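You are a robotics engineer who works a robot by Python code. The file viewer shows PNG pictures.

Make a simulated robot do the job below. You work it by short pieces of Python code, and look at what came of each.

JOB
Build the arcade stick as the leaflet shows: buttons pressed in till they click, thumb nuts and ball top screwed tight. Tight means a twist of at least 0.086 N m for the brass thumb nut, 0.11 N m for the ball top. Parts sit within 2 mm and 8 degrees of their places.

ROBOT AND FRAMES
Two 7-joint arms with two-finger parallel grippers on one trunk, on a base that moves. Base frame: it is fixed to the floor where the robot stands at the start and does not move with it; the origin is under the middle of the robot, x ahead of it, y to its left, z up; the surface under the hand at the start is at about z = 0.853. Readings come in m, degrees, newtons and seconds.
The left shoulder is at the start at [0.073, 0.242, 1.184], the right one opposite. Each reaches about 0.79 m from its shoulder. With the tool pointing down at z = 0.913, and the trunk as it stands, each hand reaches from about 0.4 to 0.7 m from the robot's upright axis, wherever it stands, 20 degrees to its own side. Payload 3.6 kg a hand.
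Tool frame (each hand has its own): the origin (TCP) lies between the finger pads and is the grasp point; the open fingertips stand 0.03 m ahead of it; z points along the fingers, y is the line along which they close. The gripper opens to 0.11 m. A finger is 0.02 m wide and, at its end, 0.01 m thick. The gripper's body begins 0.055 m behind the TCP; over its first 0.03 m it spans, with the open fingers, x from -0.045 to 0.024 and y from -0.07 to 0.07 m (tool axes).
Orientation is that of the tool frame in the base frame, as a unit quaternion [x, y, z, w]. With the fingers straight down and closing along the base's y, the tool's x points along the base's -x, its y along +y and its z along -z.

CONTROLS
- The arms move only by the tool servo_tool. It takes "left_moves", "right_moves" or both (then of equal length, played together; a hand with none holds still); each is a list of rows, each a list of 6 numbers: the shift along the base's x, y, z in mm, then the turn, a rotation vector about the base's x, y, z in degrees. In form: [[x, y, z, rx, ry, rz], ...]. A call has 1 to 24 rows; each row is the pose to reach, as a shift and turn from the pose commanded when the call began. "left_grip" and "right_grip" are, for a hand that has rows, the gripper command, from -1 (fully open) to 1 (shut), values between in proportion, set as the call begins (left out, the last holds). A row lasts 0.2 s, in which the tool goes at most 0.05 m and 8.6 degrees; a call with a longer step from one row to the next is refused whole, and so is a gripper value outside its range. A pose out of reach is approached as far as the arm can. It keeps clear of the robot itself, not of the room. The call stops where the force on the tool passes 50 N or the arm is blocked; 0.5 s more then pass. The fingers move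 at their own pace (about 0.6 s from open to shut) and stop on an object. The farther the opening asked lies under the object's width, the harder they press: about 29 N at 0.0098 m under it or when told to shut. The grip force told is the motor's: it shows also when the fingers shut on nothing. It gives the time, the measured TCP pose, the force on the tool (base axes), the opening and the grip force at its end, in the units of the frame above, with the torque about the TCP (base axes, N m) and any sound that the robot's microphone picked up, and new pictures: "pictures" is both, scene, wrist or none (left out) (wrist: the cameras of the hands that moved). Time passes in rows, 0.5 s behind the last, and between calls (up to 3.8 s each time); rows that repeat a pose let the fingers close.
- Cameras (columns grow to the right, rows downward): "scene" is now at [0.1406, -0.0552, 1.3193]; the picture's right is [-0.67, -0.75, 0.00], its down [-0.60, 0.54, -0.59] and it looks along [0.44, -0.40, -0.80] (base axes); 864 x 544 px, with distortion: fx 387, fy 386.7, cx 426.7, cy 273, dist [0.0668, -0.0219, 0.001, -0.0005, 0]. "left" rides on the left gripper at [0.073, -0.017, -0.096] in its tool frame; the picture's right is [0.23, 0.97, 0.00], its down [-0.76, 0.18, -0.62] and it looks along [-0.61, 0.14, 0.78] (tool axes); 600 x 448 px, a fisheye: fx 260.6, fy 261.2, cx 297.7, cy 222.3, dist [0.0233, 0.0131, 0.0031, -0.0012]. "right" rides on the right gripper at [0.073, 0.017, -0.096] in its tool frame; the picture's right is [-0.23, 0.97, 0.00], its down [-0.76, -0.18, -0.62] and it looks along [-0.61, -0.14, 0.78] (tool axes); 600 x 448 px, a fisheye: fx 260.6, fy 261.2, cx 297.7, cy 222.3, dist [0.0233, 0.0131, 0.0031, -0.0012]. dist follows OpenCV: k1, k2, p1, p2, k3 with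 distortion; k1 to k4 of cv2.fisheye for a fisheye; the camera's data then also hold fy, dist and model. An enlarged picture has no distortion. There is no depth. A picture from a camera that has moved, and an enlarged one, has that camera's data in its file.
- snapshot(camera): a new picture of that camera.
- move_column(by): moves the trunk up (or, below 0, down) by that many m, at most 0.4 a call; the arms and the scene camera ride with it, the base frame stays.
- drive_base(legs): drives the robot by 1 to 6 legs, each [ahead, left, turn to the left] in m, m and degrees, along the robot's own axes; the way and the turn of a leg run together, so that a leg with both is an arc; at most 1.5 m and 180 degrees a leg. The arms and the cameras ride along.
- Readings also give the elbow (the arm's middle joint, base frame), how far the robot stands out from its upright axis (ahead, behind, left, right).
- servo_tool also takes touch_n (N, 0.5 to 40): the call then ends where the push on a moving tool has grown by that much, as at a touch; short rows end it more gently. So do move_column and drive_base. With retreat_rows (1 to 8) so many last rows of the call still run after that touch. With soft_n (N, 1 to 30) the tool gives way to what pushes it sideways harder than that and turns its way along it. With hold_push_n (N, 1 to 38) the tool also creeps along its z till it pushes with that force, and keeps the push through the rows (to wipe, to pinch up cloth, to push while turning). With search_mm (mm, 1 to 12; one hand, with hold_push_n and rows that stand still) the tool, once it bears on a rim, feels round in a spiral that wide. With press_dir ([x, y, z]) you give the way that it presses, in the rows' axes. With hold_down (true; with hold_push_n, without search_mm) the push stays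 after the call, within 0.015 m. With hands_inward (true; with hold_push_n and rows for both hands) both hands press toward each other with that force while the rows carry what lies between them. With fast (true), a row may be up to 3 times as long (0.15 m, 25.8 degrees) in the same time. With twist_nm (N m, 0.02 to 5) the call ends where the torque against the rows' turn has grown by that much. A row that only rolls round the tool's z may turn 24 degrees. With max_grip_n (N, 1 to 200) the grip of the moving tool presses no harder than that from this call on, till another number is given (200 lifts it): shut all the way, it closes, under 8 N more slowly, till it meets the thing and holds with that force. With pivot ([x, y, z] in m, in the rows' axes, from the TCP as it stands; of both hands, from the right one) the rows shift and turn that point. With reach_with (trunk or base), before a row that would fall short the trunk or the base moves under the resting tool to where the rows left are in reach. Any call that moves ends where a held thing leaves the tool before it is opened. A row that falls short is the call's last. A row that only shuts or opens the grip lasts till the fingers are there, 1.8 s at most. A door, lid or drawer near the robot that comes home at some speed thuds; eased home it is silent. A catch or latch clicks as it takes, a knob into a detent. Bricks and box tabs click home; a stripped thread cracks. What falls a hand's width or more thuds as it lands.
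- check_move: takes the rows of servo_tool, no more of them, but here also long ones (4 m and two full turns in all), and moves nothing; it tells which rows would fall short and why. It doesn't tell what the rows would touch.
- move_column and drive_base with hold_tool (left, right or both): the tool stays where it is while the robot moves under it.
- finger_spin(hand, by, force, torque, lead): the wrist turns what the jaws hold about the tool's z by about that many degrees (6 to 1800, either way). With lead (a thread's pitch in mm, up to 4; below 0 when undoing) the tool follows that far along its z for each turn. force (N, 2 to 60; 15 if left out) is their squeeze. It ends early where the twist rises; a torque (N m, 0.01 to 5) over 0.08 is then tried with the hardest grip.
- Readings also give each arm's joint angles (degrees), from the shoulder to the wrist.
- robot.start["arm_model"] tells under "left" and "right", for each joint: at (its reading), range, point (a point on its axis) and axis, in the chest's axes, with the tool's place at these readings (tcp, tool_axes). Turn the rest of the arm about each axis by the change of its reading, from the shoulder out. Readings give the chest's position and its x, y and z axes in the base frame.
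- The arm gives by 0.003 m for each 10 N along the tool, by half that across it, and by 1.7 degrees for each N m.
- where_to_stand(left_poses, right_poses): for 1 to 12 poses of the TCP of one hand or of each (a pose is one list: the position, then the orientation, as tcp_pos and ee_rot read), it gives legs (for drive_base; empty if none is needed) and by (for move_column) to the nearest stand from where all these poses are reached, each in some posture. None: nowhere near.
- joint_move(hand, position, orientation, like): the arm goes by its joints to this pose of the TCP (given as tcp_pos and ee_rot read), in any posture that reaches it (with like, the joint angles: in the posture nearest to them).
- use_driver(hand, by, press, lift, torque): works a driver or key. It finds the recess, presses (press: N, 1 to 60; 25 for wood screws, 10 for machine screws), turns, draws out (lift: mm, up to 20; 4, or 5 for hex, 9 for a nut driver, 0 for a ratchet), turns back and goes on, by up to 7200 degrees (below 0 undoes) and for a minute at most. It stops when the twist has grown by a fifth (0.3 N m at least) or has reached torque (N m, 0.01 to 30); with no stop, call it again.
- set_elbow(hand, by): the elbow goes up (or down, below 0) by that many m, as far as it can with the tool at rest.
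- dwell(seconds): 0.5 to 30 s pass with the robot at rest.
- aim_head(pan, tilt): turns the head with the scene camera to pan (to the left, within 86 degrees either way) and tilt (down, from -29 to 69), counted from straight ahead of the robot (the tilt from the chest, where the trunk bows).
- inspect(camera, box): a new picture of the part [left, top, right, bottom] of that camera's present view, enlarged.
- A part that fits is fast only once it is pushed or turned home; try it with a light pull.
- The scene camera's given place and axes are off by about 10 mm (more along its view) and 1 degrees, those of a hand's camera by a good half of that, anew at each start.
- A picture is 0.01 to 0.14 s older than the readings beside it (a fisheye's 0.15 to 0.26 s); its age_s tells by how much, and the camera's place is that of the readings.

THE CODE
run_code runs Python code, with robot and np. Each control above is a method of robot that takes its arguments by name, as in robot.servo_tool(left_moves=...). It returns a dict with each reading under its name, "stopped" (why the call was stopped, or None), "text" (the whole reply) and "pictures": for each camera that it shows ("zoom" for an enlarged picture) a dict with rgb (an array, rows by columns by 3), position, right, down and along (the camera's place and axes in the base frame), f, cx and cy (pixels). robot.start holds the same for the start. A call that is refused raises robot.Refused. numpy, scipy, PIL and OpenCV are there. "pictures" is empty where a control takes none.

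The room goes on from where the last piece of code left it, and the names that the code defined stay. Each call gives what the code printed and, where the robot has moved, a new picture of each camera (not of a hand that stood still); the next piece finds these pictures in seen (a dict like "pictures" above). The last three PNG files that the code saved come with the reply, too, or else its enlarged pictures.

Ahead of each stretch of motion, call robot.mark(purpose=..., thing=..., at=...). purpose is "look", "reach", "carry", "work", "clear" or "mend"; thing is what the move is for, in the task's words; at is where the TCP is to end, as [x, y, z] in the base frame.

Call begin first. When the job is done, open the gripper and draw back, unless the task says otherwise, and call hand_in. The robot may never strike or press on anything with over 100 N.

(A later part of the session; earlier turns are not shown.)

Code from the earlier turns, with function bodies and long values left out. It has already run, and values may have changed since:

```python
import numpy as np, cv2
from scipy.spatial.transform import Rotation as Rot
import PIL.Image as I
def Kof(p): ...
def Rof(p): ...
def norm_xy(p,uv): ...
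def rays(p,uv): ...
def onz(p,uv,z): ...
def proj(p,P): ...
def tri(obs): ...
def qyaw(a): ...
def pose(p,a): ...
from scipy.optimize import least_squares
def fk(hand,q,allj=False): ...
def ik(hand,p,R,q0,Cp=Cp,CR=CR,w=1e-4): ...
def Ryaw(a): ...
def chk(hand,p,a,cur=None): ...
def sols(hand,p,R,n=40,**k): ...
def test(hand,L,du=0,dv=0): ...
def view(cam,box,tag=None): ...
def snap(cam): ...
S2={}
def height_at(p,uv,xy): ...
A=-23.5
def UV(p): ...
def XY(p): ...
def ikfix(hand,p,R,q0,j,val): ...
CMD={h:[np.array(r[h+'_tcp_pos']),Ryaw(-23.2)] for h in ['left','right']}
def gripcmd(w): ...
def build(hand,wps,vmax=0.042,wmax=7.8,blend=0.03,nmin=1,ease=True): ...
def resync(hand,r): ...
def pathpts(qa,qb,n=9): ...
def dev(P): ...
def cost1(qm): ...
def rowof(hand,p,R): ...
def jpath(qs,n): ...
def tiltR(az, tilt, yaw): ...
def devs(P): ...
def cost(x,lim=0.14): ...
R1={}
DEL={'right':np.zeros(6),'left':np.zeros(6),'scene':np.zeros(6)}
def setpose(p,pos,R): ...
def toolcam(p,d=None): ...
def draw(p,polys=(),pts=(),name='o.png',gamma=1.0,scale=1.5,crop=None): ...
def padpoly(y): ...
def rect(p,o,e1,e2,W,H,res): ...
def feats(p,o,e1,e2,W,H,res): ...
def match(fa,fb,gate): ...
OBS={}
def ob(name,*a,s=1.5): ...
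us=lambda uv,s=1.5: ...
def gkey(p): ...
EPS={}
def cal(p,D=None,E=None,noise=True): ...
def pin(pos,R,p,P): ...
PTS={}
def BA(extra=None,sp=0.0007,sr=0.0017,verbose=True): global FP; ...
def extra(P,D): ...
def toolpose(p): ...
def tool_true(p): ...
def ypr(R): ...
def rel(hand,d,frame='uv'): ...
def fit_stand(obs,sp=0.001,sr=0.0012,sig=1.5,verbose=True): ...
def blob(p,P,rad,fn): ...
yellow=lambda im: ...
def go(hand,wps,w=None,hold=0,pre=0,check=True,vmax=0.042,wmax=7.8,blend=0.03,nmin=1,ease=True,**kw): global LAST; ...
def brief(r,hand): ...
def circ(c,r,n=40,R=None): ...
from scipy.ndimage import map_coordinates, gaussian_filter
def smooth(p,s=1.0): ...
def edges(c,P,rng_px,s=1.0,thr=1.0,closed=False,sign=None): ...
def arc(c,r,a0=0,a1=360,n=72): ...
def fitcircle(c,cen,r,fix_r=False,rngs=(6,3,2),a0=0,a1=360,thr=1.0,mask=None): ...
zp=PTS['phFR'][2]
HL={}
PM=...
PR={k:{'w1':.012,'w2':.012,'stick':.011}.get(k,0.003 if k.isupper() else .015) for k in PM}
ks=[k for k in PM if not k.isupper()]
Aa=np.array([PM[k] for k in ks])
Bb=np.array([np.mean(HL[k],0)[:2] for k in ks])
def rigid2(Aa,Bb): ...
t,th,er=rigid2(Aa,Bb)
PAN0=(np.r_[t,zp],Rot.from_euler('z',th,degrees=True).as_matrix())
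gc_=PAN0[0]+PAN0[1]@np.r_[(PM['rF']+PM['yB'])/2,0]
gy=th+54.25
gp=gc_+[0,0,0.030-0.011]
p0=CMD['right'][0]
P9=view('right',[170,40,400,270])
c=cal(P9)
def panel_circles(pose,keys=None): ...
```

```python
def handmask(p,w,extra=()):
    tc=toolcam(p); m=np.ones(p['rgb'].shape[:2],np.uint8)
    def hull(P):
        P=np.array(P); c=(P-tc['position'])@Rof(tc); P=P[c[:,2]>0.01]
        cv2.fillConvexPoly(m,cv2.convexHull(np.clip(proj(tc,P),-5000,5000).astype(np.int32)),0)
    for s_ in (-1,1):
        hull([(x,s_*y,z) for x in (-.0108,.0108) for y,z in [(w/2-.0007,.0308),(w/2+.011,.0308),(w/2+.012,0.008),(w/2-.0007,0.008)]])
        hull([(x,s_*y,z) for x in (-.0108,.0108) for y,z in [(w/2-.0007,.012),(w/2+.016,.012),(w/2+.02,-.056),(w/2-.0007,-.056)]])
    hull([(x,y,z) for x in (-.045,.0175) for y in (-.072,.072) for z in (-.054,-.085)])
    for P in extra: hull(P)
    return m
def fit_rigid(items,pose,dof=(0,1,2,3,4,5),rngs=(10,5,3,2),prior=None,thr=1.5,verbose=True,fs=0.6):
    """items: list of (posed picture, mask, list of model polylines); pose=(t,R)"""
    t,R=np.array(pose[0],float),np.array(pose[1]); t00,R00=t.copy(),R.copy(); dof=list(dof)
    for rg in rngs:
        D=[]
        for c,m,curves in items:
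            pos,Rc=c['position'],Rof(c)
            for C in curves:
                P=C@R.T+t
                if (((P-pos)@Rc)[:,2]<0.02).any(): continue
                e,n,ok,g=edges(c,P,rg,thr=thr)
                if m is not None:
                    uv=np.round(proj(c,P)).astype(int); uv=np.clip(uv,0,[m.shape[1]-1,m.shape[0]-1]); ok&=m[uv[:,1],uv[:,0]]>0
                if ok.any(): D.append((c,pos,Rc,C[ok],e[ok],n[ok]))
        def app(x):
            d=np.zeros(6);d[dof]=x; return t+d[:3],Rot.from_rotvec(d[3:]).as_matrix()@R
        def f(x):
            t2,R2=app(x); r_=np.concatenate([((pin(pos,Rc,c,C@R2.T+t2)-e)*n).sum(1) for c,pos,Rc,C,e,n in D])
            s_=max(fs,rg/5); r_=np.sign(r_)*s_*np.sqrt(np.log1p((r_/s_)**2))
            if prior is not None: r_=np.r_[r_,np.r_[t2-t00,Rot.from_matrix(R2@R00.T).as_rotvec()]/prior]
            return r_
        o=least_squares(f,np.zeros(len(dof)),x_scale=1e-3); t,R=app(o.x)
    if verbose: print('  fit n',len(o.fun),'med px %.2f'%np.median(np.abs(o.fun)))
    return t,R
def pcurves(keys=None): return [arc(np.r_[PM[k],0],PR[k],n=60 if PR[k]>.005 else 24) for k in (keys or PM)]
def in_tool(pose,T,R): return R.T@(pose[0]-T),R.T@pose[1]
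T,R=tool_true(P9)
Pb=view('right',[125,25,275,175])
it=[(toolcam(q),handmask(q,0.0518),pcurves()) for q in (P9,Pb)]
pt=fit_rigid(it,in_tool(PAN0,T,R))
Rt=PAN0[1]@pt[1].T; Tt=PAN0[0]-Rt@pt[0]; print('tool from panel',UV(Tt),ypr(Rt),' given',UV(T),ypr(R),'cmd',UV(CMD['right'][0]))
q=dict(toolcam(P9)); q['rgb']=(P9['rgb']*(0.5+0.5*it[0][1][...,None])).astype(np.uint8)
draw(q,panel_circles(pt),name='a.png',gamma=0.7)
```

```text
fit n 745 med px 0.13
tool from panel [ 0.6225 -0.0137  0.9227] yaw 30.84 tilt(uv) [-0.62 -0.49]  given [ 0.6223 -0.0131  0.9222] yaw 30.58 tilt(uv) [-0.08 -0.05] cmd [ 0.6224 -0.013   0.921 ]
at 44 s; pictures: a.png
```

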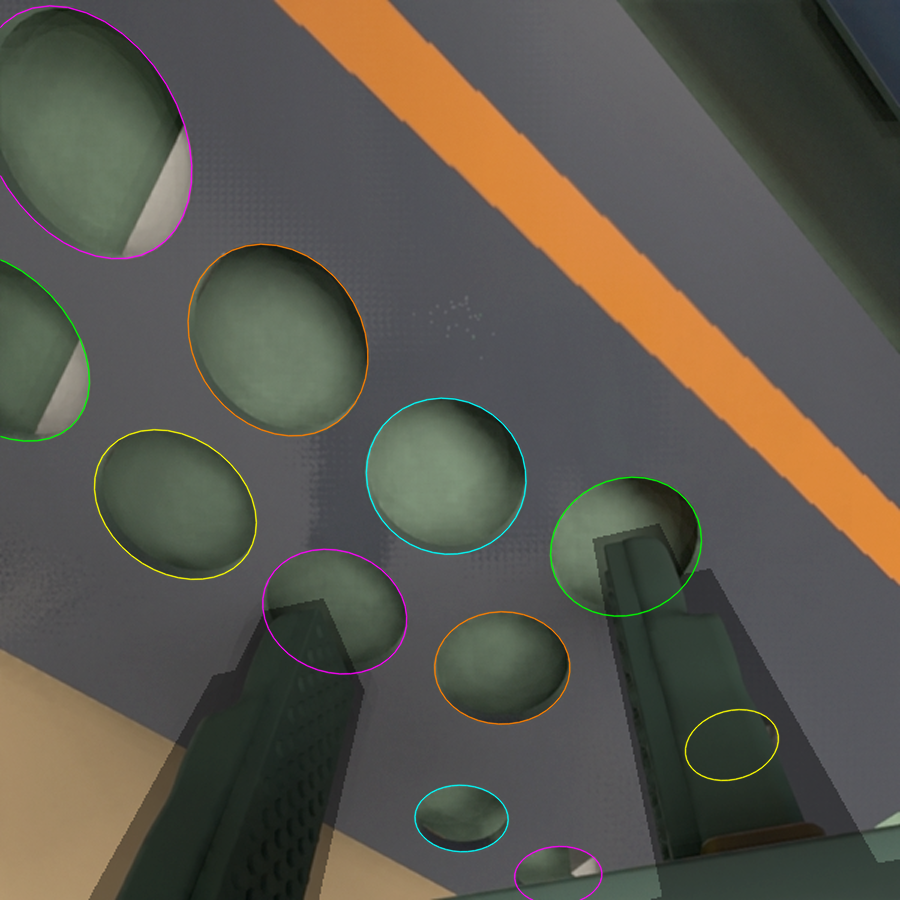

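```python
def hole_curves(cpos,pose,thick,keys=None,lower=True):
    cl=pose[1].T@(cpos-pose[0]); out=[]
    for k in (keys or PM):
        c0=np.r_[PM[k],0]; d=cl-c0; rho=np.hypot(*d[:2]); az=np.degrees(np.arctan2(d[1],d[0])); r_=PR[k]
        if rho<r_*1.5:
            if lower: out.append(arc(c0-[0,0,thick],r_,az+110,az+250,30))
            continue
        half=np.degrees(np.arccos(min(1,r_/rho)))-10-np.degrees(np.arcsin(min(1,thick*rho/abs(d[2])/(2*r_))))
        n=30 if r_>.005 else 12
        if half>15: out.append(arc(c0,r_,az-half,az+half,n))
        if lower and half>15: out.append(arc(c0-[0,0,thick],r_,az+180-half,az+180+half,n))
    return out
c=cal(S2['panelR'])
for th_ in [0.003,0.004,0.005,0.006]:
    ds=[]
    for k in ['bB','bF','gB','gF','yB','yF','rB','rF']:
        c0=PAN0[0]+PAN0[1]@np.r_[PM[k],-th_]; az=np.degrees(np.arctan2(*(c0-c['position'])[1::-1]))
        P=arc(c0,.015,az-50,az+50,20); e,n,ok,g=edges(c,P,3,thr=0.5); ds.append(((e-proj(c,P))*n).sum(1)[ok])
    ds=np.concatenate(ds); print(th_,len(ds),np.median(ds),np.std(ds))
THK=0.005
for THK in [0.004,0.005]:
  pt=in_tool(PAN0,T,R)
  it=[(toolcam(q),handmask(q,0.0518),hole_curves(toolcam(q)['position'],pt,THK)) for q in (P9,Pb)]
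  pt=fit_rigid(it,pt)
  Rt=PAN0[1]@pt[1].T; Tt=PAN0[0]-Rt@pt[0]; print('tool from panel',UV(Tt),ypr(Rt),' given',UV(T),ypr(R))
```

```text
0.003 158 2.3281339931570155 0.2491570352683336
0.004 160 0.020863983038177172 0.2883846087975608
0.005 154 -2.3444398265610937 0.27295772139363317
0.006 43 -0.6563711630429186 1.434108767533652
  fit n 769 med px 0.16
tool from panel [ 0.6226 -0.0137  0.9227] yaw 30.84 tilt(uv) [-0.75 -0.48]  given [ 0.6223 -0.0131  0.9222] yaw 30.58 tilt(uv) [-0.08 -0.05]
  fit n 734 med px 0.43
tool from panel [ 0.6231 -0.014   0.9228] yaw 30.91 tilt(uv) [-1.43 -0.11]  given [ 0.6223 -0.0131  0.9222] yaw 30.58 tilt(uv) [-0.08 -0.05]
at 44 s; pictures: none, as the robot has not moved
```

```python
THK=0.004
e=UV(gp)-np.array([0.6226,-0.0137,0.9227]); print(e)
tgtp=rel('right',e)
r=go('right',[(tgtp,None)],touch_n=4,vmax=0.01)
if not r['stopped']:
    r=go('right',[(tgtp,None)],w=0.0,hold=1)
def panel_in_hand(guess,w,boxes=([170,40,400,270],[90,25,260,195]),lower=True,rngs=(12,6,3,2),keys=None):
    qs=[view('right',b) for b in boxes]
    it=[(toolcam(q),handmask(q,w),hole_curves(toolcam(q)['position'],guess,THK,keys,lower)) for q in qs]
    return fit_rigid(it,guess,rngs=rngs),qs
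g0=in_tool(PAN0,gp,Ryaw(gy))
pt,qs=panel_in_hand(g0,r['right_opening'])
Rt=PAN0[1]@pt[1].T; Tt=PAN0[0]-Rt@pt[0]; T,R=tool_true(qs[0]); print('tool from panel',UV(Tt),ypr(Rt),' given',UV(T),ypr(R))
draw(toolcam(qs[0]),panel_circles(pt),name='a.png',gamma=0.7)
draw(toolcam(R1['fL2']),[[(0.0095,-.0559,-0.04),(0.0095,-.0559,0.03),(-0.0095,-.0559,0.03),(-0.0095,-.0559,-0.04)]],name='b.png',gamma=0.5)
```

```text
[-0.0002  0.0007 -0.0278]
t 45.5 | tcp uv [ 0.6217 -0.0134  0.8937] cmd [ 0.6222 -0.0123  0.8932] F [0.2, -0.2, -0.1] M [0.0, 0.04, -0.01] open 0.0518 gf 0.1 q [80.1, -1.1, -72.5, 48.6, 100.3, -110.4, 28.6]
t 46.3 | tcp uv [ 0.6217 -0.0132  0.8939] cmd [ 0.6222 -0.0123  0.8932] F [-0.8, 1.9, 2.3] M [-0.13, 0.1, -0.06] open 0.0374 gf 28.8 q [80.1, -1.2, -72.4, 48.4, 100.4, -110.4, 28.5]
    None ['left_mean force: [0.09, 0.08, 0.03]', 'right_mean force: [-0.98, -0.04, 0.6]']
  fit n 595 med px 0.15
tool from panel [ 0.6226 -0.0128  0.8941] yaw 31.52 tilt(uv) [-0.53 -0.49]  given [ 0.6213 -0.012   0.8938] yaw 30.74 tilt(uv) [-0.14 -0.07]
at 46 s; pictures: scene, right, a.png, b.png
```

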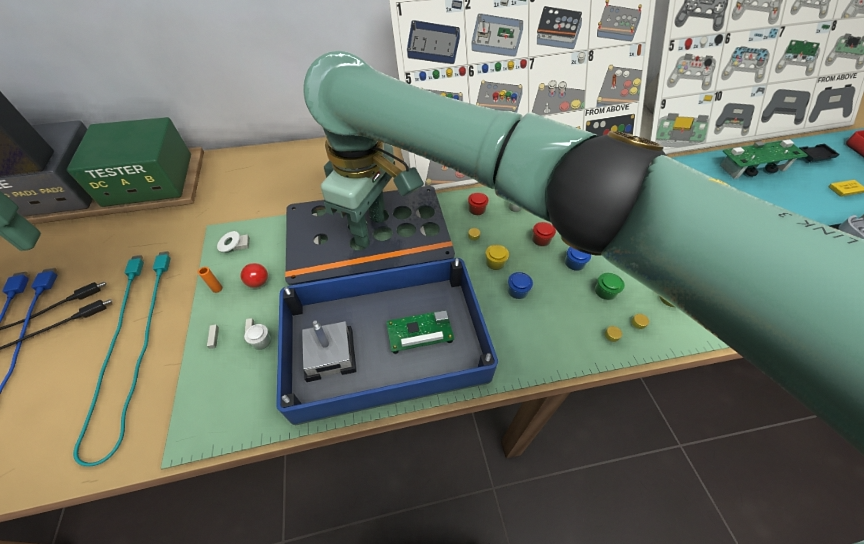

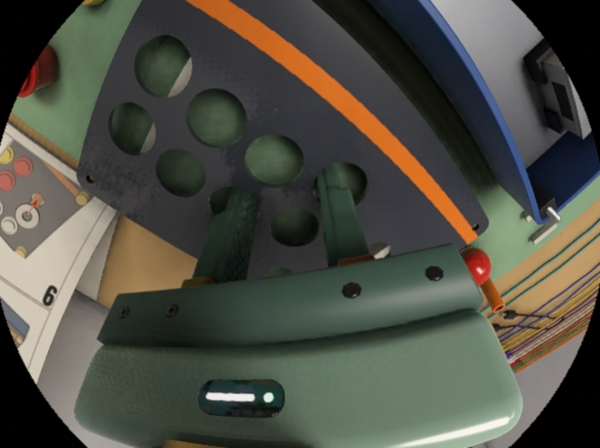

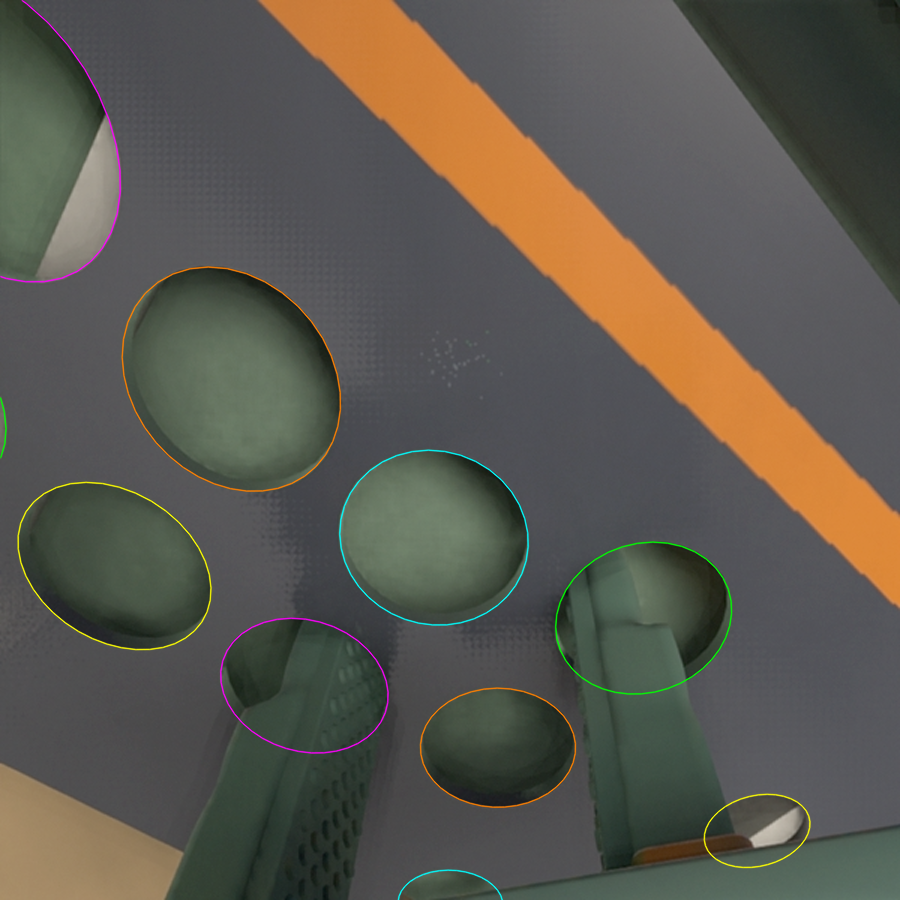

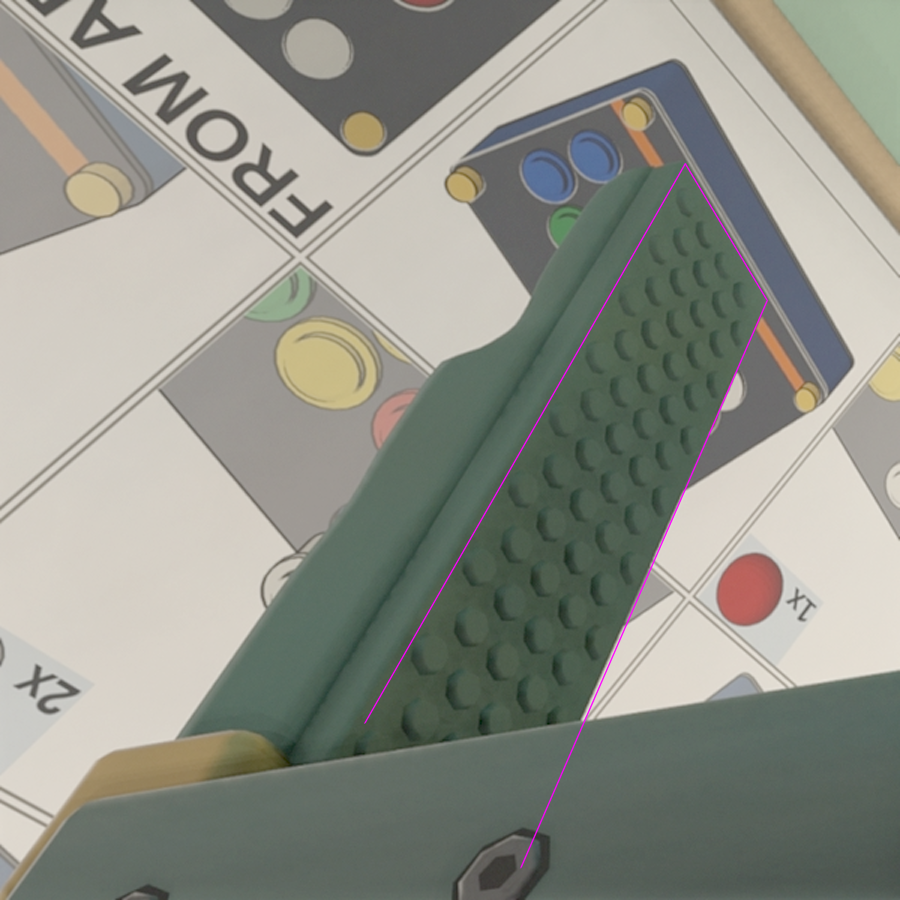

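```python
PT_GRIP=pt;Q_GRIP=qs
T,R=tool_true(P9); g=in_tool(PAN0,T,R)
it=[(toolcam(q),handmask(q,0.0518),hole_curves(toolcam(q)['position'],g,THK)) for q in (P9,Pb)]
p9=fit_rigid(it,g)
HK=['rB','rF','yB','yF','gB','gF','bB','bF','w2']
for k in HK:
    OBS['h_'+k]=[(P9,proj(toolcam(P9),p9[0]+p9[1]@np.r_[PM[k],0]),0.3)]
    pic=S2['panelR']; OBS['h_'+k].append((pic,proj(cal(pic),HL[k][-1]),0.5))
def extra2(P,D):
    r_=list(extra(P,D))
    r_+=[(P['h_'+k][2]-P['phFR'][2])/0.0001 for k in HK]
    for a,b in [('bB','rF'),('bF','w2'),('bF','rF'),('rF','w2'),('bB','w2'),('yB','yF'),('bB','bF')]:
        r_.append((np.linalg.norm(P['h_'+a]-P['h_'+b])-np.linalg.norm(PM[a]-PM[b]))/0.00005)
    for a,b,L in [('studFL','studFR',.218),('studBL','studBR',.218),('studFL','studBL',.138),('studFR','studBR',.138),('studFL','studBR',np.hypot(.218,.138)),('pinFL','pinFR',.07),('pinFL','pinBL',.034),('phFL','phFR',.218),('phBL','phBR',.218),('phFL','phBL',.138)]:
        r_.append((np.linalg.norm(P[a]-P[b])-L)/0.0001)
    return r_
DEL_old={k:v.copy() for k,v in DEL.items()}
BA(extra2,sp=0.0012,sr=0.002)
for k in ['studFL','studFR','studBL','studBR','phFR','phBL','pcbFR','nut1','h_rF']: print(k,UV(PTS[k]))
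```

```text
fit n 769 med px 0.16
rms px 0.40960967633123196 fing [ 0.3  1.2 -0.1 -1.5  0.  -1.1  0.4  1.8  0.2 -0.1 -0.3  0.3  0.1  0.4  0.5 -0.  -0.1 -0.1 -0.2 -0.5 -0.3 -0.2 -0.3  0. ] FP [0.0009 0.0095]
scene [-2.2   1.58 14.25] [ 0.09 -0.17  0.25] +- [1.37 1.28 1.1 ] [0.12 0.12 0.1 ]
left [ 1.22 -2.26 -5.18] [ 0.39  0.28 -0.23] +- [0.44 0.5  1.25] [0.16 0.14 0.12]
right [ 6.48 -0.23 -5.75] [-0.32  0.09  0.59] +- [0.44 0.36 0.7 ] [0.12 0.15 0.09]
   left [ 0.2634 -0.1699  1.2226] [-1.08  0.44 -0.35] [ 0.01  0.02 -0.07]
   left [0.507  0.0901 1.1764] [-0.63  0.32 -0.24] [0.01 0.04 0.09]
   right [ 0.3201 -0.6491  1.1347] [0.74 0.3  0.67] [ 0.17 -0.11 -0.3 ]
   right [ 0.3223 -0.2777  1.0344] [ 0.56 -0.33 -0.12] [-0.02 -0.03  0.06]
   right [ 0.3727 -0.6541  1.006 ] [-0.02  0.01 -0.02] [-0.    0.   -0.01]
   right [ 0.3776 -0.1773  1.0592] [-0.07  0.19 -0.29] [0.   0.   0.02]
   right [ 0.3882 -0.6884  1.0202] [ 0.11 -0.01  0.05] [ 0.   -0.01  0.  ]
   right [ 0.4941 -0.2826  1.0183] [ 0.27 -0.89  0.48] [-0.07  0.14  0.11]
   scene [ 0.1406 -0.0552  1.3193] [-0.05  0.02  0.39] [-0.01 -0.02 -0.02]
   scene [ 0.1721 -0.0928  1.32  ] [ 0.1  -0.01  0.16] [ 0.02 -0.03 -0.03]
   scene [ 0.1724 -0.0927  1.3193] [ 0.17 -0.21 -0.2 ] [ 0.04 -0.   -0.03]
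   scene [ 0.1724 -0.0927  1.3196] [-0.13  0.12  0.12] [ 0.   -0.02 -0.03]
   scene [ 0.1725 -0.0925  1.3199] [ 0.02 -0.11 -0.12] [-0.01 -0.01  0.02]
   scene [ 0.1727 -0.0927  1.3195] [-0.01  0.16 -0.52] [-0.04  0.09  0.09]
bad []
studFL [0.3699 0.0998 0.9121]
studFR [ 0.3699 -0.1182  0.9121]
studBL [0.5079 0.0998 0.912 ]
studBR [ 0.5079 -0.1182  0.912 ]
phFR [ 0.5524 -0.118   0.8758]
phBL [0.6909 0.1    0.8758]
pcbFR [ 0.3812 -0.2517  0.8536]
nut1 [ 0.5921 -0.1709  0.8637]
h_rF [0.5978 0.0051 0.8757]
at 46 s; pictures: none, as the robot has not moved
```

```python
CASE=(np.r_[XY([0.4389,-0.0092,0])[:2],0.904],Rot.from_euler('z',A,degrees=True).as_matrix())
tp=rel('right',[-0.1825,0,0])
robot.mark(purpose='carry',thing='panel',at=np.r_[tp[:2],0.922].tolist())
p0=CMD['right'][0]
r=go('right',[(np.r_[p0[:2],0.979],None),(np.r_[tp[:2],0.979],gy+0.5)],blend=0.035,vmax=0.028)
pt,qs=panel_in_hand(PT_GRIP,r['right_opening'])
print('in hand',pt[0],np.degrees(Rot.from_matrix(pt[1]@PT_GRIP[1].T).as_rotvec()))
T,R=tool_true(qs[0]); PW=(T+R@pt[0],R@pt[1]); print('panel',UV(PW[0]),np.degrees(Rot.from_matrix(PW[1]@CASE[1].T).as_rotvec()))
SL=view('scene',[255,330,375,430]);SR=view('scene',[425,290,545,390])
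for q,n in [(SL,'a.png'),(SR,'b.png')]: draw(cal(q),panel_circles(PW,['FL','FR'])+[[PTS[k],PTS[k]-[0,0,.012]] for k in ['studFL','studFR']],name=n,scale=1.2)
```

```text
t 49.6 | tcp uv [ 0.4404 -0.0119  0.9801] cmd [ 0.4397 -0.0123  0.979 ] F [0.2, 0.4, -1.6] M [0.0, 0.01, 0.02] open 0.0374 gf 29.3 q [88.9, 16.2, -82.0, 107.5, 124.2, -120.9, 77.3]
  fit n 608 med px 0.13
in hand [-0.0028  0.0031  0.018 ] [-0.1263  0.4679 -0.0301]
panel [ 0.439  -0.009   0.9607] [ 0.0846 -0.032  -0.4669]
at 50 s; pictures: scene, right, a.png, b.png
```

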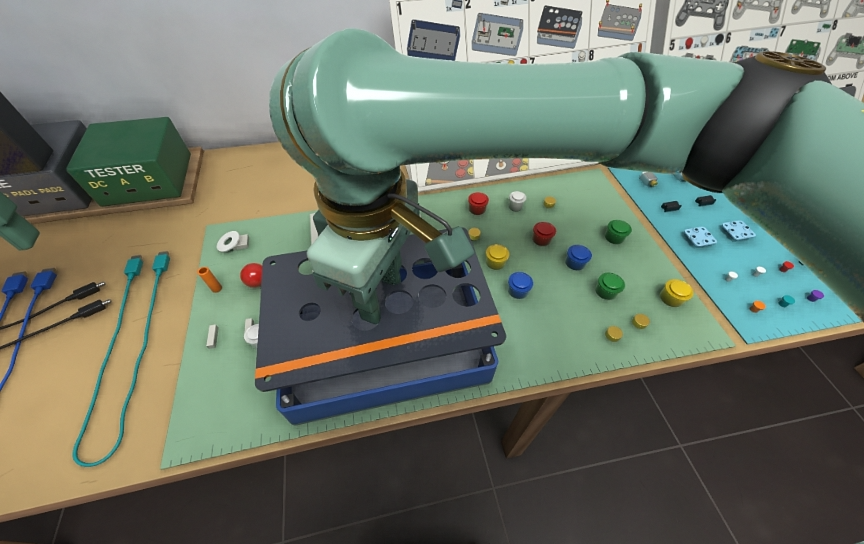

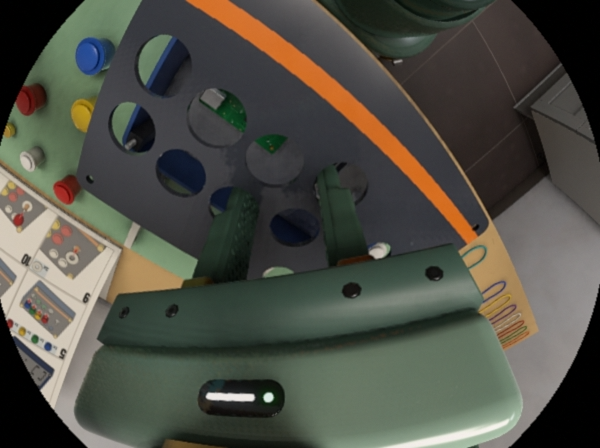

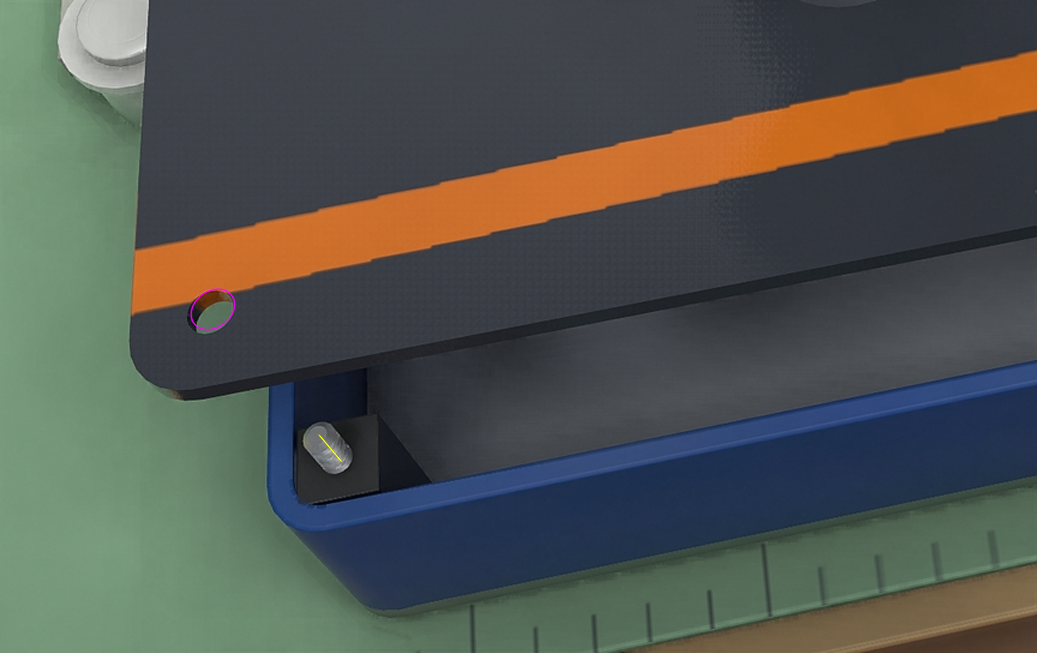

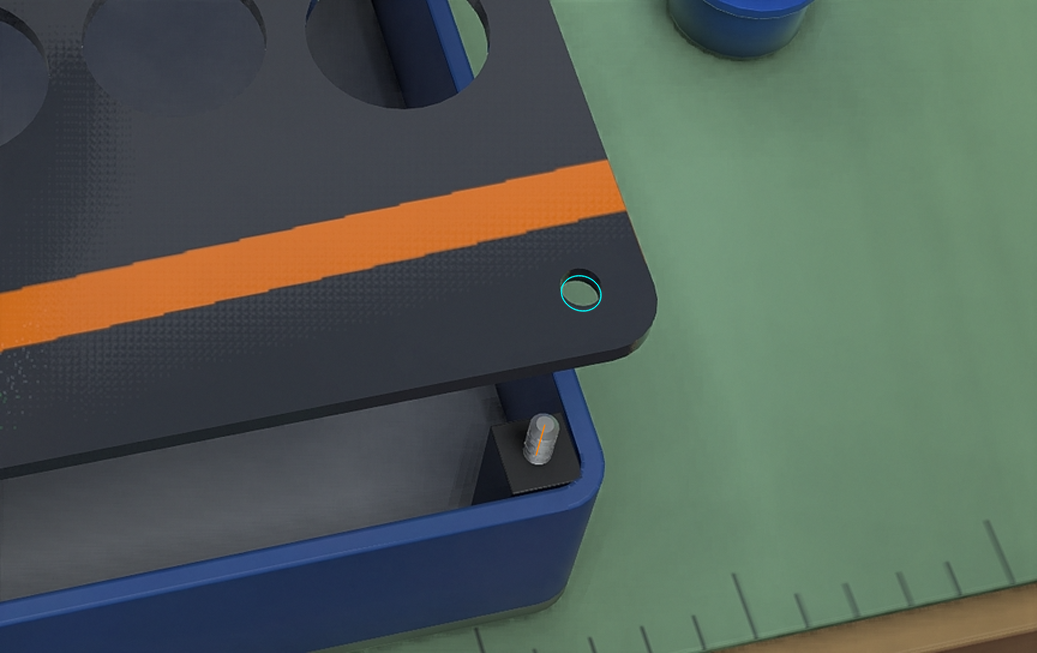

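```python
def line(a,b,n=20): return np.linspace(a,b,n)
def outline_curves(cpos,pose):
    cl=pose[1].T@(cpos-pose[0]); out=[]
    for nrm,h,L in [((1,0),.08,.105),((-1,0),.08,.105),((0,1),.12,.065),((0,-1),.12,.065)]:
        nrm=np.array(nrm,float); tt=np.array([-nrm[1],nrm[0]]); front=(cl[:2]-nrm*h)@nrm>0
        z=-THK if front else 0
        out.append(line(np.r_[nrm*h-tt*L,z],np.r_[nrm*h+tt*L,z],60))
    return out
def scene_panel(guess,pics,rngs=(8,4,2,2),keys=None,outl=True,**k):
    it=[]
    for q in pics:
        c=cal(q); it.append((c,None,hole_curves(c['position'],guess,THK,keys,lower=False)+(outline_curves(c['position'],guess) if outl else [])))
    return fit_rigid(it,guess,rngs=rngs,**k)
def report(PW):
    print('panel',UV(PW[0]),'rot uvz',np.round(UV(np.degrees(Rot.from_matrix(PW[1]@CASE[1].T).as_rotvec())),2))
    for k in ['FL','FR','BL','BR']: print('   ',k,'stud-hole mm',np.round(UV(PTS['stud'+k]-PW[0]-PW[1]@np.r_[PM[k],-THK])*1000,2))
SB=view('scene',[245,240,365,340]);SC=view('scene',[390,225,510,325])
fit_stand([(SL,us((317,432),1.2),PTS['studFL']),(SR,us((546,423),1.2),PTS['studFR'])],sp=0.0005)
PWs=scene_panel(PW,[SL,SR,SB,SC]); report(PWs)
draw(cal(SB),panel_circles(PWs)+[C@PWs[1].T+PWs[0] for C in outline_curves(cal(SB)['position'],PWs)],name='a.png',scale=1.2)
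draw(cal(SR),panel_circles(PWs)+[C@PWs[1].T+PWs[0] for C in outline_curves(cal(SB)['position'],PWs)],name='b.png',scale=1.2)
```

```text
eps uvz [-0.01  0.02 -0.34] [0.   0.02 0.02] res [ 1.1  0.5 -1.2 -0.1]
  fit n 595 med px 0.13
panel [ 0.4387 -0.0085  0.9614] rot uvz [ 0.02  0.   -0.13]
    FL stud-hole mm [  0.01  -0.78 -45.32]
    FR stud-hole mm [  0.53  -0.79 -45.22]
    BL stud-hole mm [  0.    -0.46 -45.43]
    BR stud-hole mm [  0.52  -0.48 -45.41]
at 50 s; pictures: a.png, b.png
```

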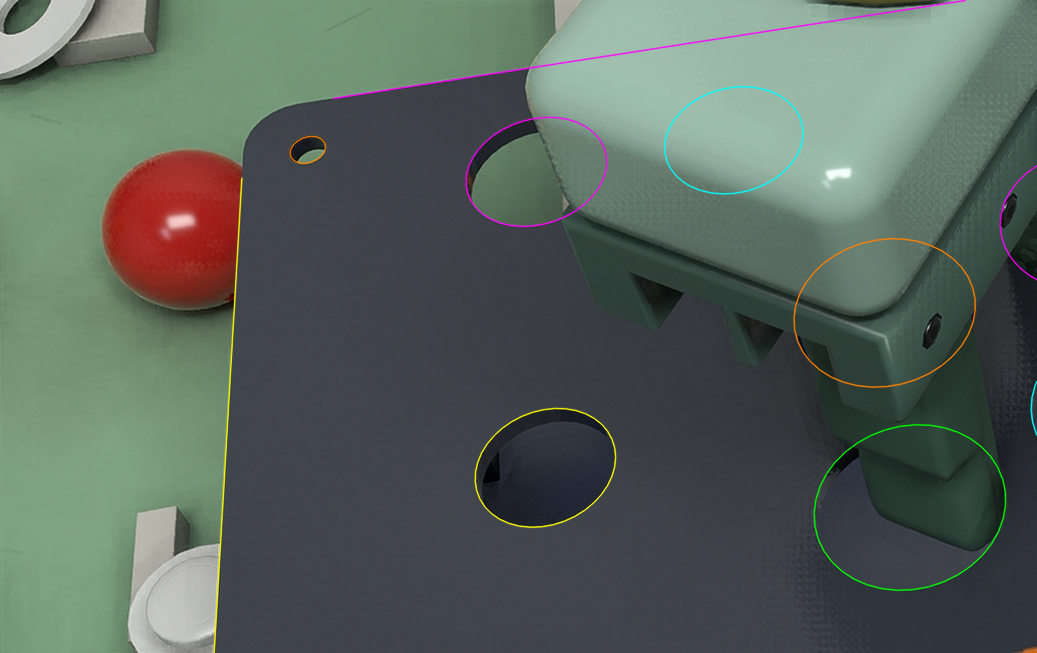

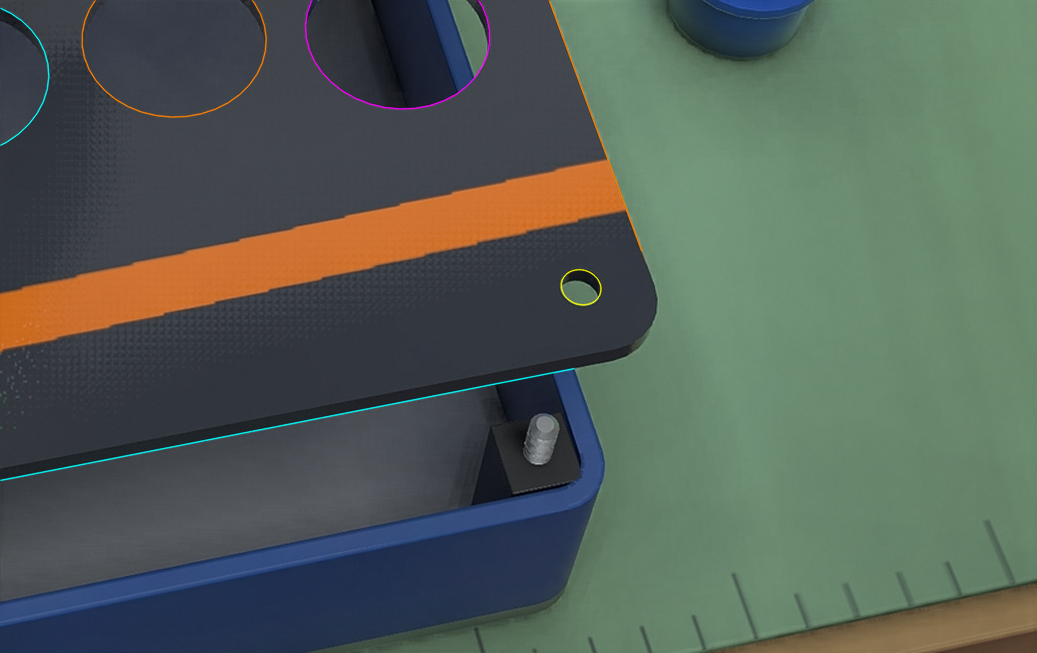

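```python
SREF=[(SL,[255,330,375,430],(400,500,860,540)),(SR,[425,290,545,390],(530,380,860,540))]
TICK=[]
for box in ([165,425,285,485],[590,335,710,395]):
    q=view('scene',box); g_=cv2.cvtColor(q['rgb'],cv2.COLOR_RGB2GRAY)
    pts=cv2.goodFeaturesToTrack(cv2.GaussianBlur(g_,(0,0),1.5),60,0.03,25,blockSize=9).reshape(-1,2)
    P=onz(cal(q),pts,0.852); uvv=UV(P); m=(uvv[:,0]>0.347)&(uvv[:,0]<0.37)&(uvv[:,1]<0.24)&(pts[:,0]>30)&(pts[:,0]<830)&(pts[:,1]>30)&(pts[:,1]<514)
    TICK.append((box,g_,pts[m],P[m])); print(m.sum())
def scene_reg(verbose=False):
    obs=[]
    for box,g0,pts,P in TICK:
        q=robot.inspect(camera='scene',box=box)['pictures']['zoom'];q['cam']='scene'
        g1=cv2.cvtColor(q['rgb'],cv2.COLOR_RGB2GRAY); pr=proj(cal(q,noise=False),P)
        for a,b,X in zip(pts,pr,P):
            tm=cv2.getRectSubPix(g0,(31,31),tuple(map(float,a))); se=cv2.getRectSubPix(g1,(55,55),tuple(map(float,b)))
            cc=cv2.matchTemplate(se,tm,cv2.TM_CCOEFF_NORMED); j,i=np.unravel_index(cc.argmax(),cc.shape)
            if cc.max()<0.85 or min(i,j)==0 or max(i,j)==24: continue
            dx=0.5*(cc[j,i-1]-cc[j,i+1])/(cc[j,i-1]-2*cc[j,i]+cc[j,i+1]);dy=0.5*(cc[j-1,i]-cc[j+1,i])/(cc[j-1,i]-2*cc[j,i]+cc[j+1,i])
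            obs.append((q,b+[i+dx-12,j+dy-12],X))
    if len(obs)>=3:
        fit_stand(obs,sp=0.0005,sr=0.001,verbose=False); e=EPS[gkey(obs[0][0])]; print('  scene reg n',len(obs),np.round(e[:3]*1000,2),np.round(np.degrees(e[3:]),3))
    else: print('  scene reg failed',len(obs))
r=go('right',[(rel('right',[0.0003,-0.0006,-0.042]),gy+0.63)],vmax=0.015)
scene_reg()
SP=[view('scene',b) for b in ([255,330,375,430],[425,290,545,390],[255,255,375,355],[390,235,510,335])]
PW=(PWs[0]+XY([0.0003,-0.0006,-0.042]),PWs[1])
PWs=scene_panel(PW,SP); report(PWs)
draw(cal(SP[0]),panel_circles(PWs,['FL'])+[[PTS[k],PTS[k]-[0,0,.012]] for k in ['studFL']],name='a.png',scale=2.5,crop=(120,220,420,470))
draw(cal(SP[1]),panel_circles(PWs,['FR'])+[[PTS[k],PTS[k]-[0,0,.012]] for k in ['studFR']],name='b.png',scale=2.5,crop=(300,220,600,470))
```

```text
12
22
t 51.2 | tcp uv [ 0.4397 -0.0128  0.939 ] cmd [ 0.44   -0.0129  0.937 ] F [0.5, 0.6, -1.3] M [-0.02, 0.0, -0.01] open 0.0374 gf 29.3 q [82.0, 16.2, -82.4, 106.4, 116.7, -120.0, 74.5]
  scene reg n 34 [-0.07  0.01 -0.26] [0.001 0.018 0.018]
  fit n 720 med px 0.12
panel [ 0.4386 -0.0088  0.9197] rot uvz [-0.01  0.07  0.35]
    FL stud-hole mm [ 1.01  0.07 -3.69]
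    FR stud-hole mm [-0.28  0.06 -3.68]
    BL stud-hole mm [ 1.01 -0.76 -3.64]
    BR stud-hole mm [-0.29 -0.78 -3.71]
at 51 s; pictures: scene, right, a.png, b.png
```

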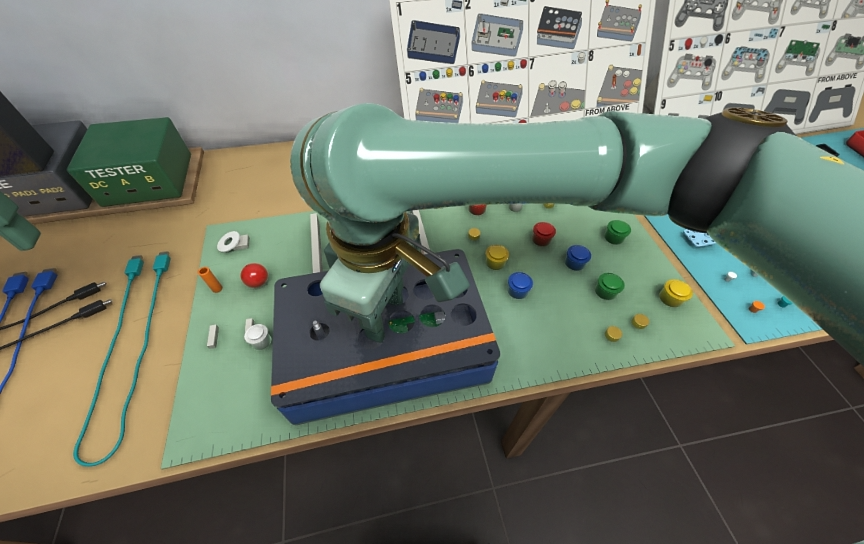

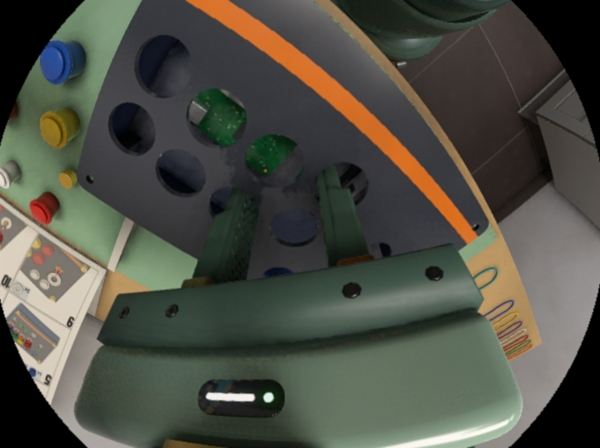

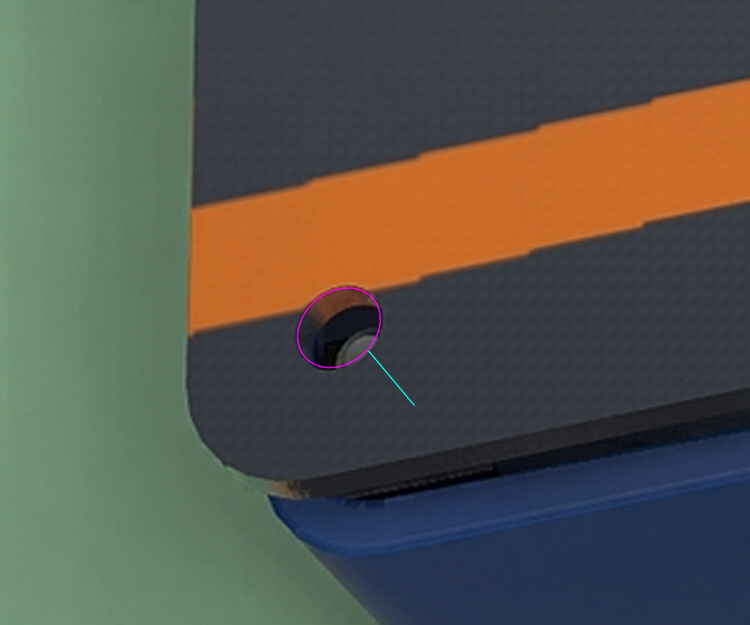

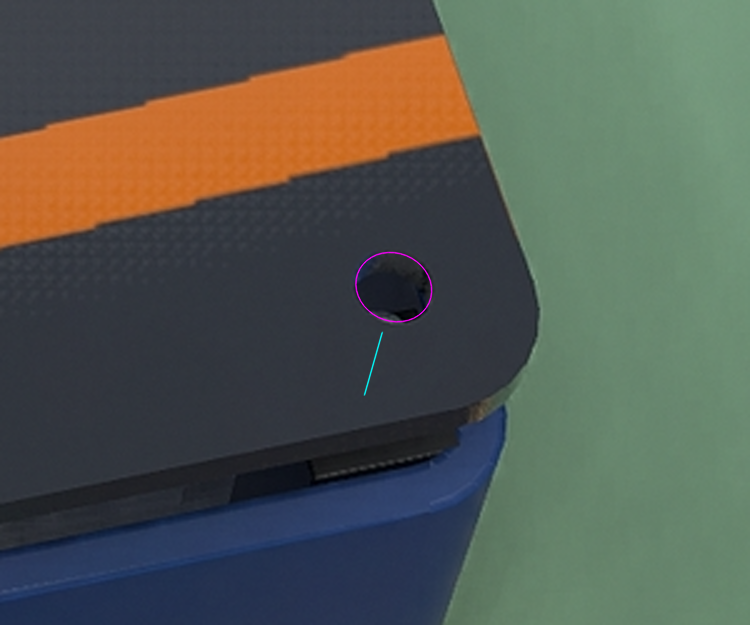

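```python
r=go('right',[(rel('right',[0.00035,-0.00035,-0.0015]),gy+0.28),(rel('right',[0.00035,-0.00035,-0.021]),gy+0.28)],vmax=0.0022,blend=0.0005,touch_n=7)
scene_reg()
SP=[view('scene',b) for b in ([255,330,375,430],[425,290,545,390],[255,255,375,355],[390,235,510,335])]
dz=r['right_tcp_pos'][2]-0.938
PW=(PWs[0]+XY([0.0003,-0.0003,dz]),CASE[1])
PWs=scene_panel(PW,SP,rngs=(10,5,3,2)); report(PWs)
I.fromarray(np.vstack([SP[0]['rgb'][200:,:],SP[1]['rgb'][200:]])).save('a.png');I.fromarray(np.vstack([SP[2]['rgb'][:330],SP[3]['rgb'][:330]])).save('b.png')
```

```text
t 53.8 | tcp uv [ 0.4413 -0.013   0.9244] cmd [ 0.4404 -0.0132  0.9244] F [-0.5, 0.1, -1.9] M [0.02, 0.01, 0.07] open 0.0374 gf 29.0 q [80.2, 16.1, -82.9, 105.6, 114.0, -119.0, 73.5]
     ["stopped in row 10 (right hand): the force on the tool changed by as much as was asked; the commanded pose now lies on the row's line, as far along as the tool got"]
  scene reg n 34 [ 0.    0.03 -0.3 ] [-0.003  0.013  0.02 ]
  fit n 714 med px 0.12
panel [ 0.4392 -0.0084  0.9055] rot uvz [ 0.01  0.03 -0.02]
    FL stud-hole mm [-0.37 -0.76 10.51]
    FR stud-hole mm [-0.26 -0.77 10.59]
    BL stud-hole mm [-0.38 -0.7  10.46]
    BR stud-hole mm [-0.28 -0.72 10.46]
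at 54 s; pictures: scene, right, a.png, b.png
```

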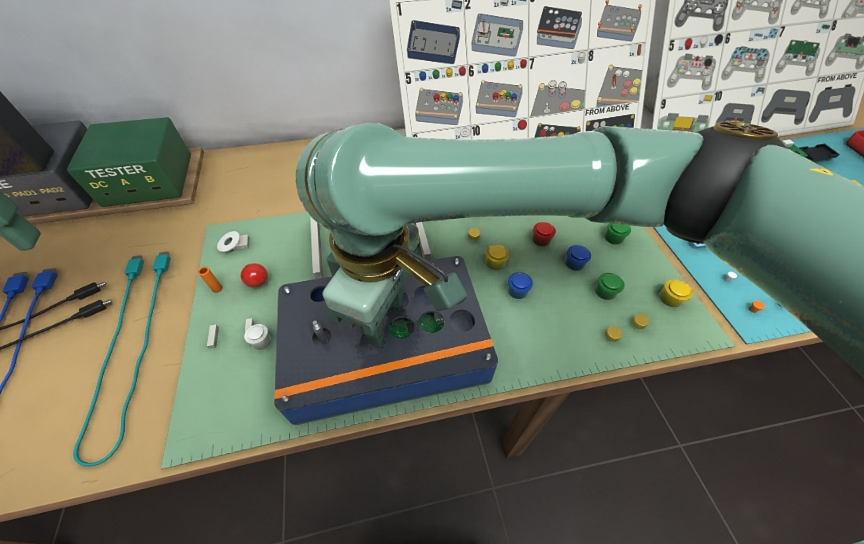

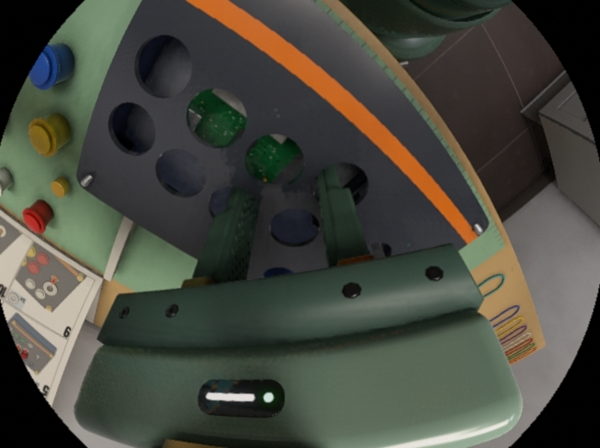

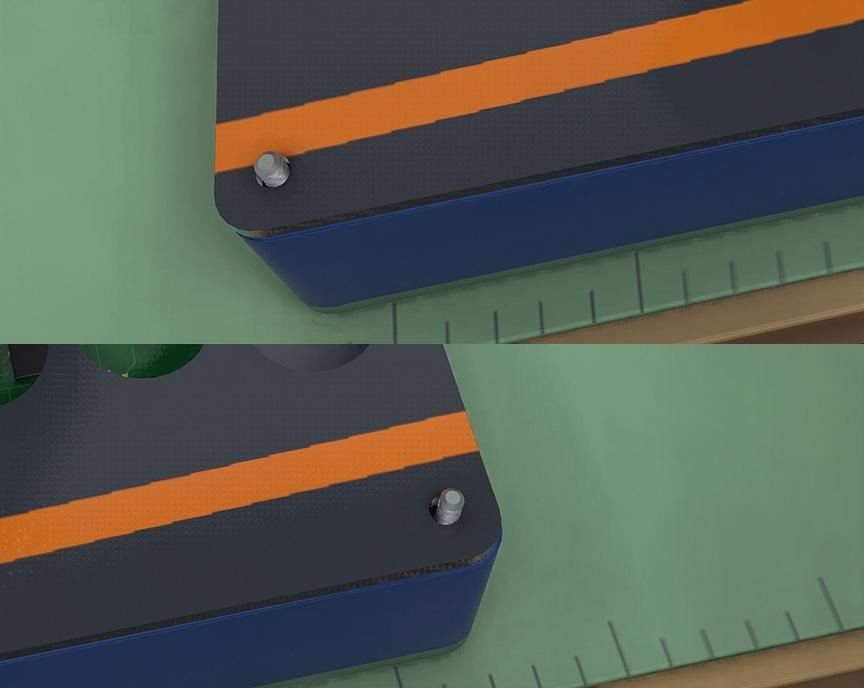

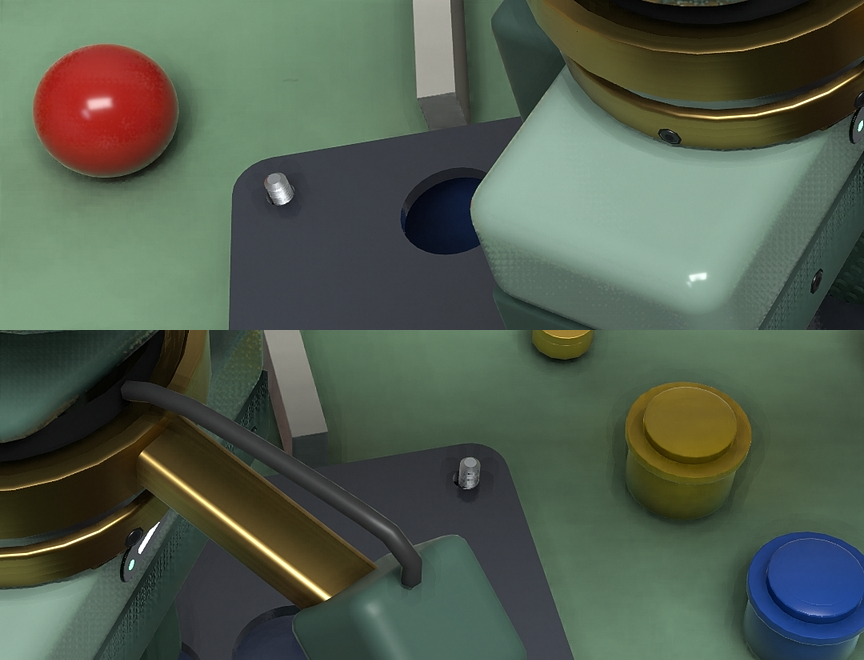

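```python
PAN=PWs
def circ2(views,uvs,r0,z0,rngs=(5,3,2),**k):
    z=z0
    cs=[onz(cal(p),uv,z) for p,uv in zip(views,uvs)]
    for it in range(3):
        fs=[fitcircle(cal(p),c,r0,rngs=rngs,**k) for p,c in zip(views,cs)]
        X=tri([(cal(p),proj(cal(p),f[0])) for p,f in zip(views,fs)]); 
        rr=[f[1]*(cal(p)['position'][2]-X[2])/(cal(p)['position'][2]-z) for p,f in zip(views,fs)]
        cs=[onz(cal(p),proj(cal(p),f[0]),X[2]) for p,f in zip(views,fs)]; z=X[2]; r0=np.mean(rr)
    print(UV(X),np.round(np.array(rr)*2000,2),[round(f[2],2) for f in fs]); return X,r0
print('red2 flange');X1,r1=circ2([S2['btnA'],R1['btn']],[(570,300),(317,187)],0.0168,0.875)
print('red2 cap');X2,r2=circ2([S2['btnA'],R1['btn']],[(574,289),(319,195)],0.012,0.879)
print('white flange');X3,r3=circ2([S2['btnA'],R1['btn']],[(408,105),(104,306)],0.0138,0.875)
print('white cap');X4,r4=circ2([S2['btnA'],R1['btn']],[(410,92),(104,314)],0.009,0.879)
print('nut');X5,r5=circ2([S2['btnA'],R1['lever']],[(602,125),(268,494)],0.0087,0.8637)
zm=0.852
def at(X,z): return np.r_[X[:2],z]
for pic,n in [(S2['btnA'],'a.png'),(R1['btn'],'b.png')]:
    draw(cal(pic),[circ(X1,r1),circ(X2,r2),circ(at(X1,zm),.0148),circ(X3,r3),circ(X4,r4),circ(at(X3,zm),.0118),circ(X5,r5),circ(at(X5,zm),r5)],name=n,scale=2.6,crop=(330,40,680,420) if n=='a.png' else (0,90,400,360),gamma=0.8)
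```

```text
red2 flange
[ 0.5647 -0.2714  0.8749] [33.19 33.  ] [np.float64(0.04), np.float64(0.03)]
red2 cap
[ 0.5647 -0.2716  0.8786] [25.4  24.39] [np.float64(0.13), np.float64(0.07)]
white flange
[ 0.6421 -0.2565  0.875 ] [27.27 27.2 ] [np.float64(0.04), np.float64(0.02)]
white cap
[ 0.6421 -0.2567  0.8783] [19.31 18.18] [np.float64(0.11), np.float64(0.05)]
nut
[ 0.634  -0.3116  0.864 ] [17.91 17.85] [np.float64(0.05), np.float64(0.05)]
at 54 s; pictures: a.png, b.png
```

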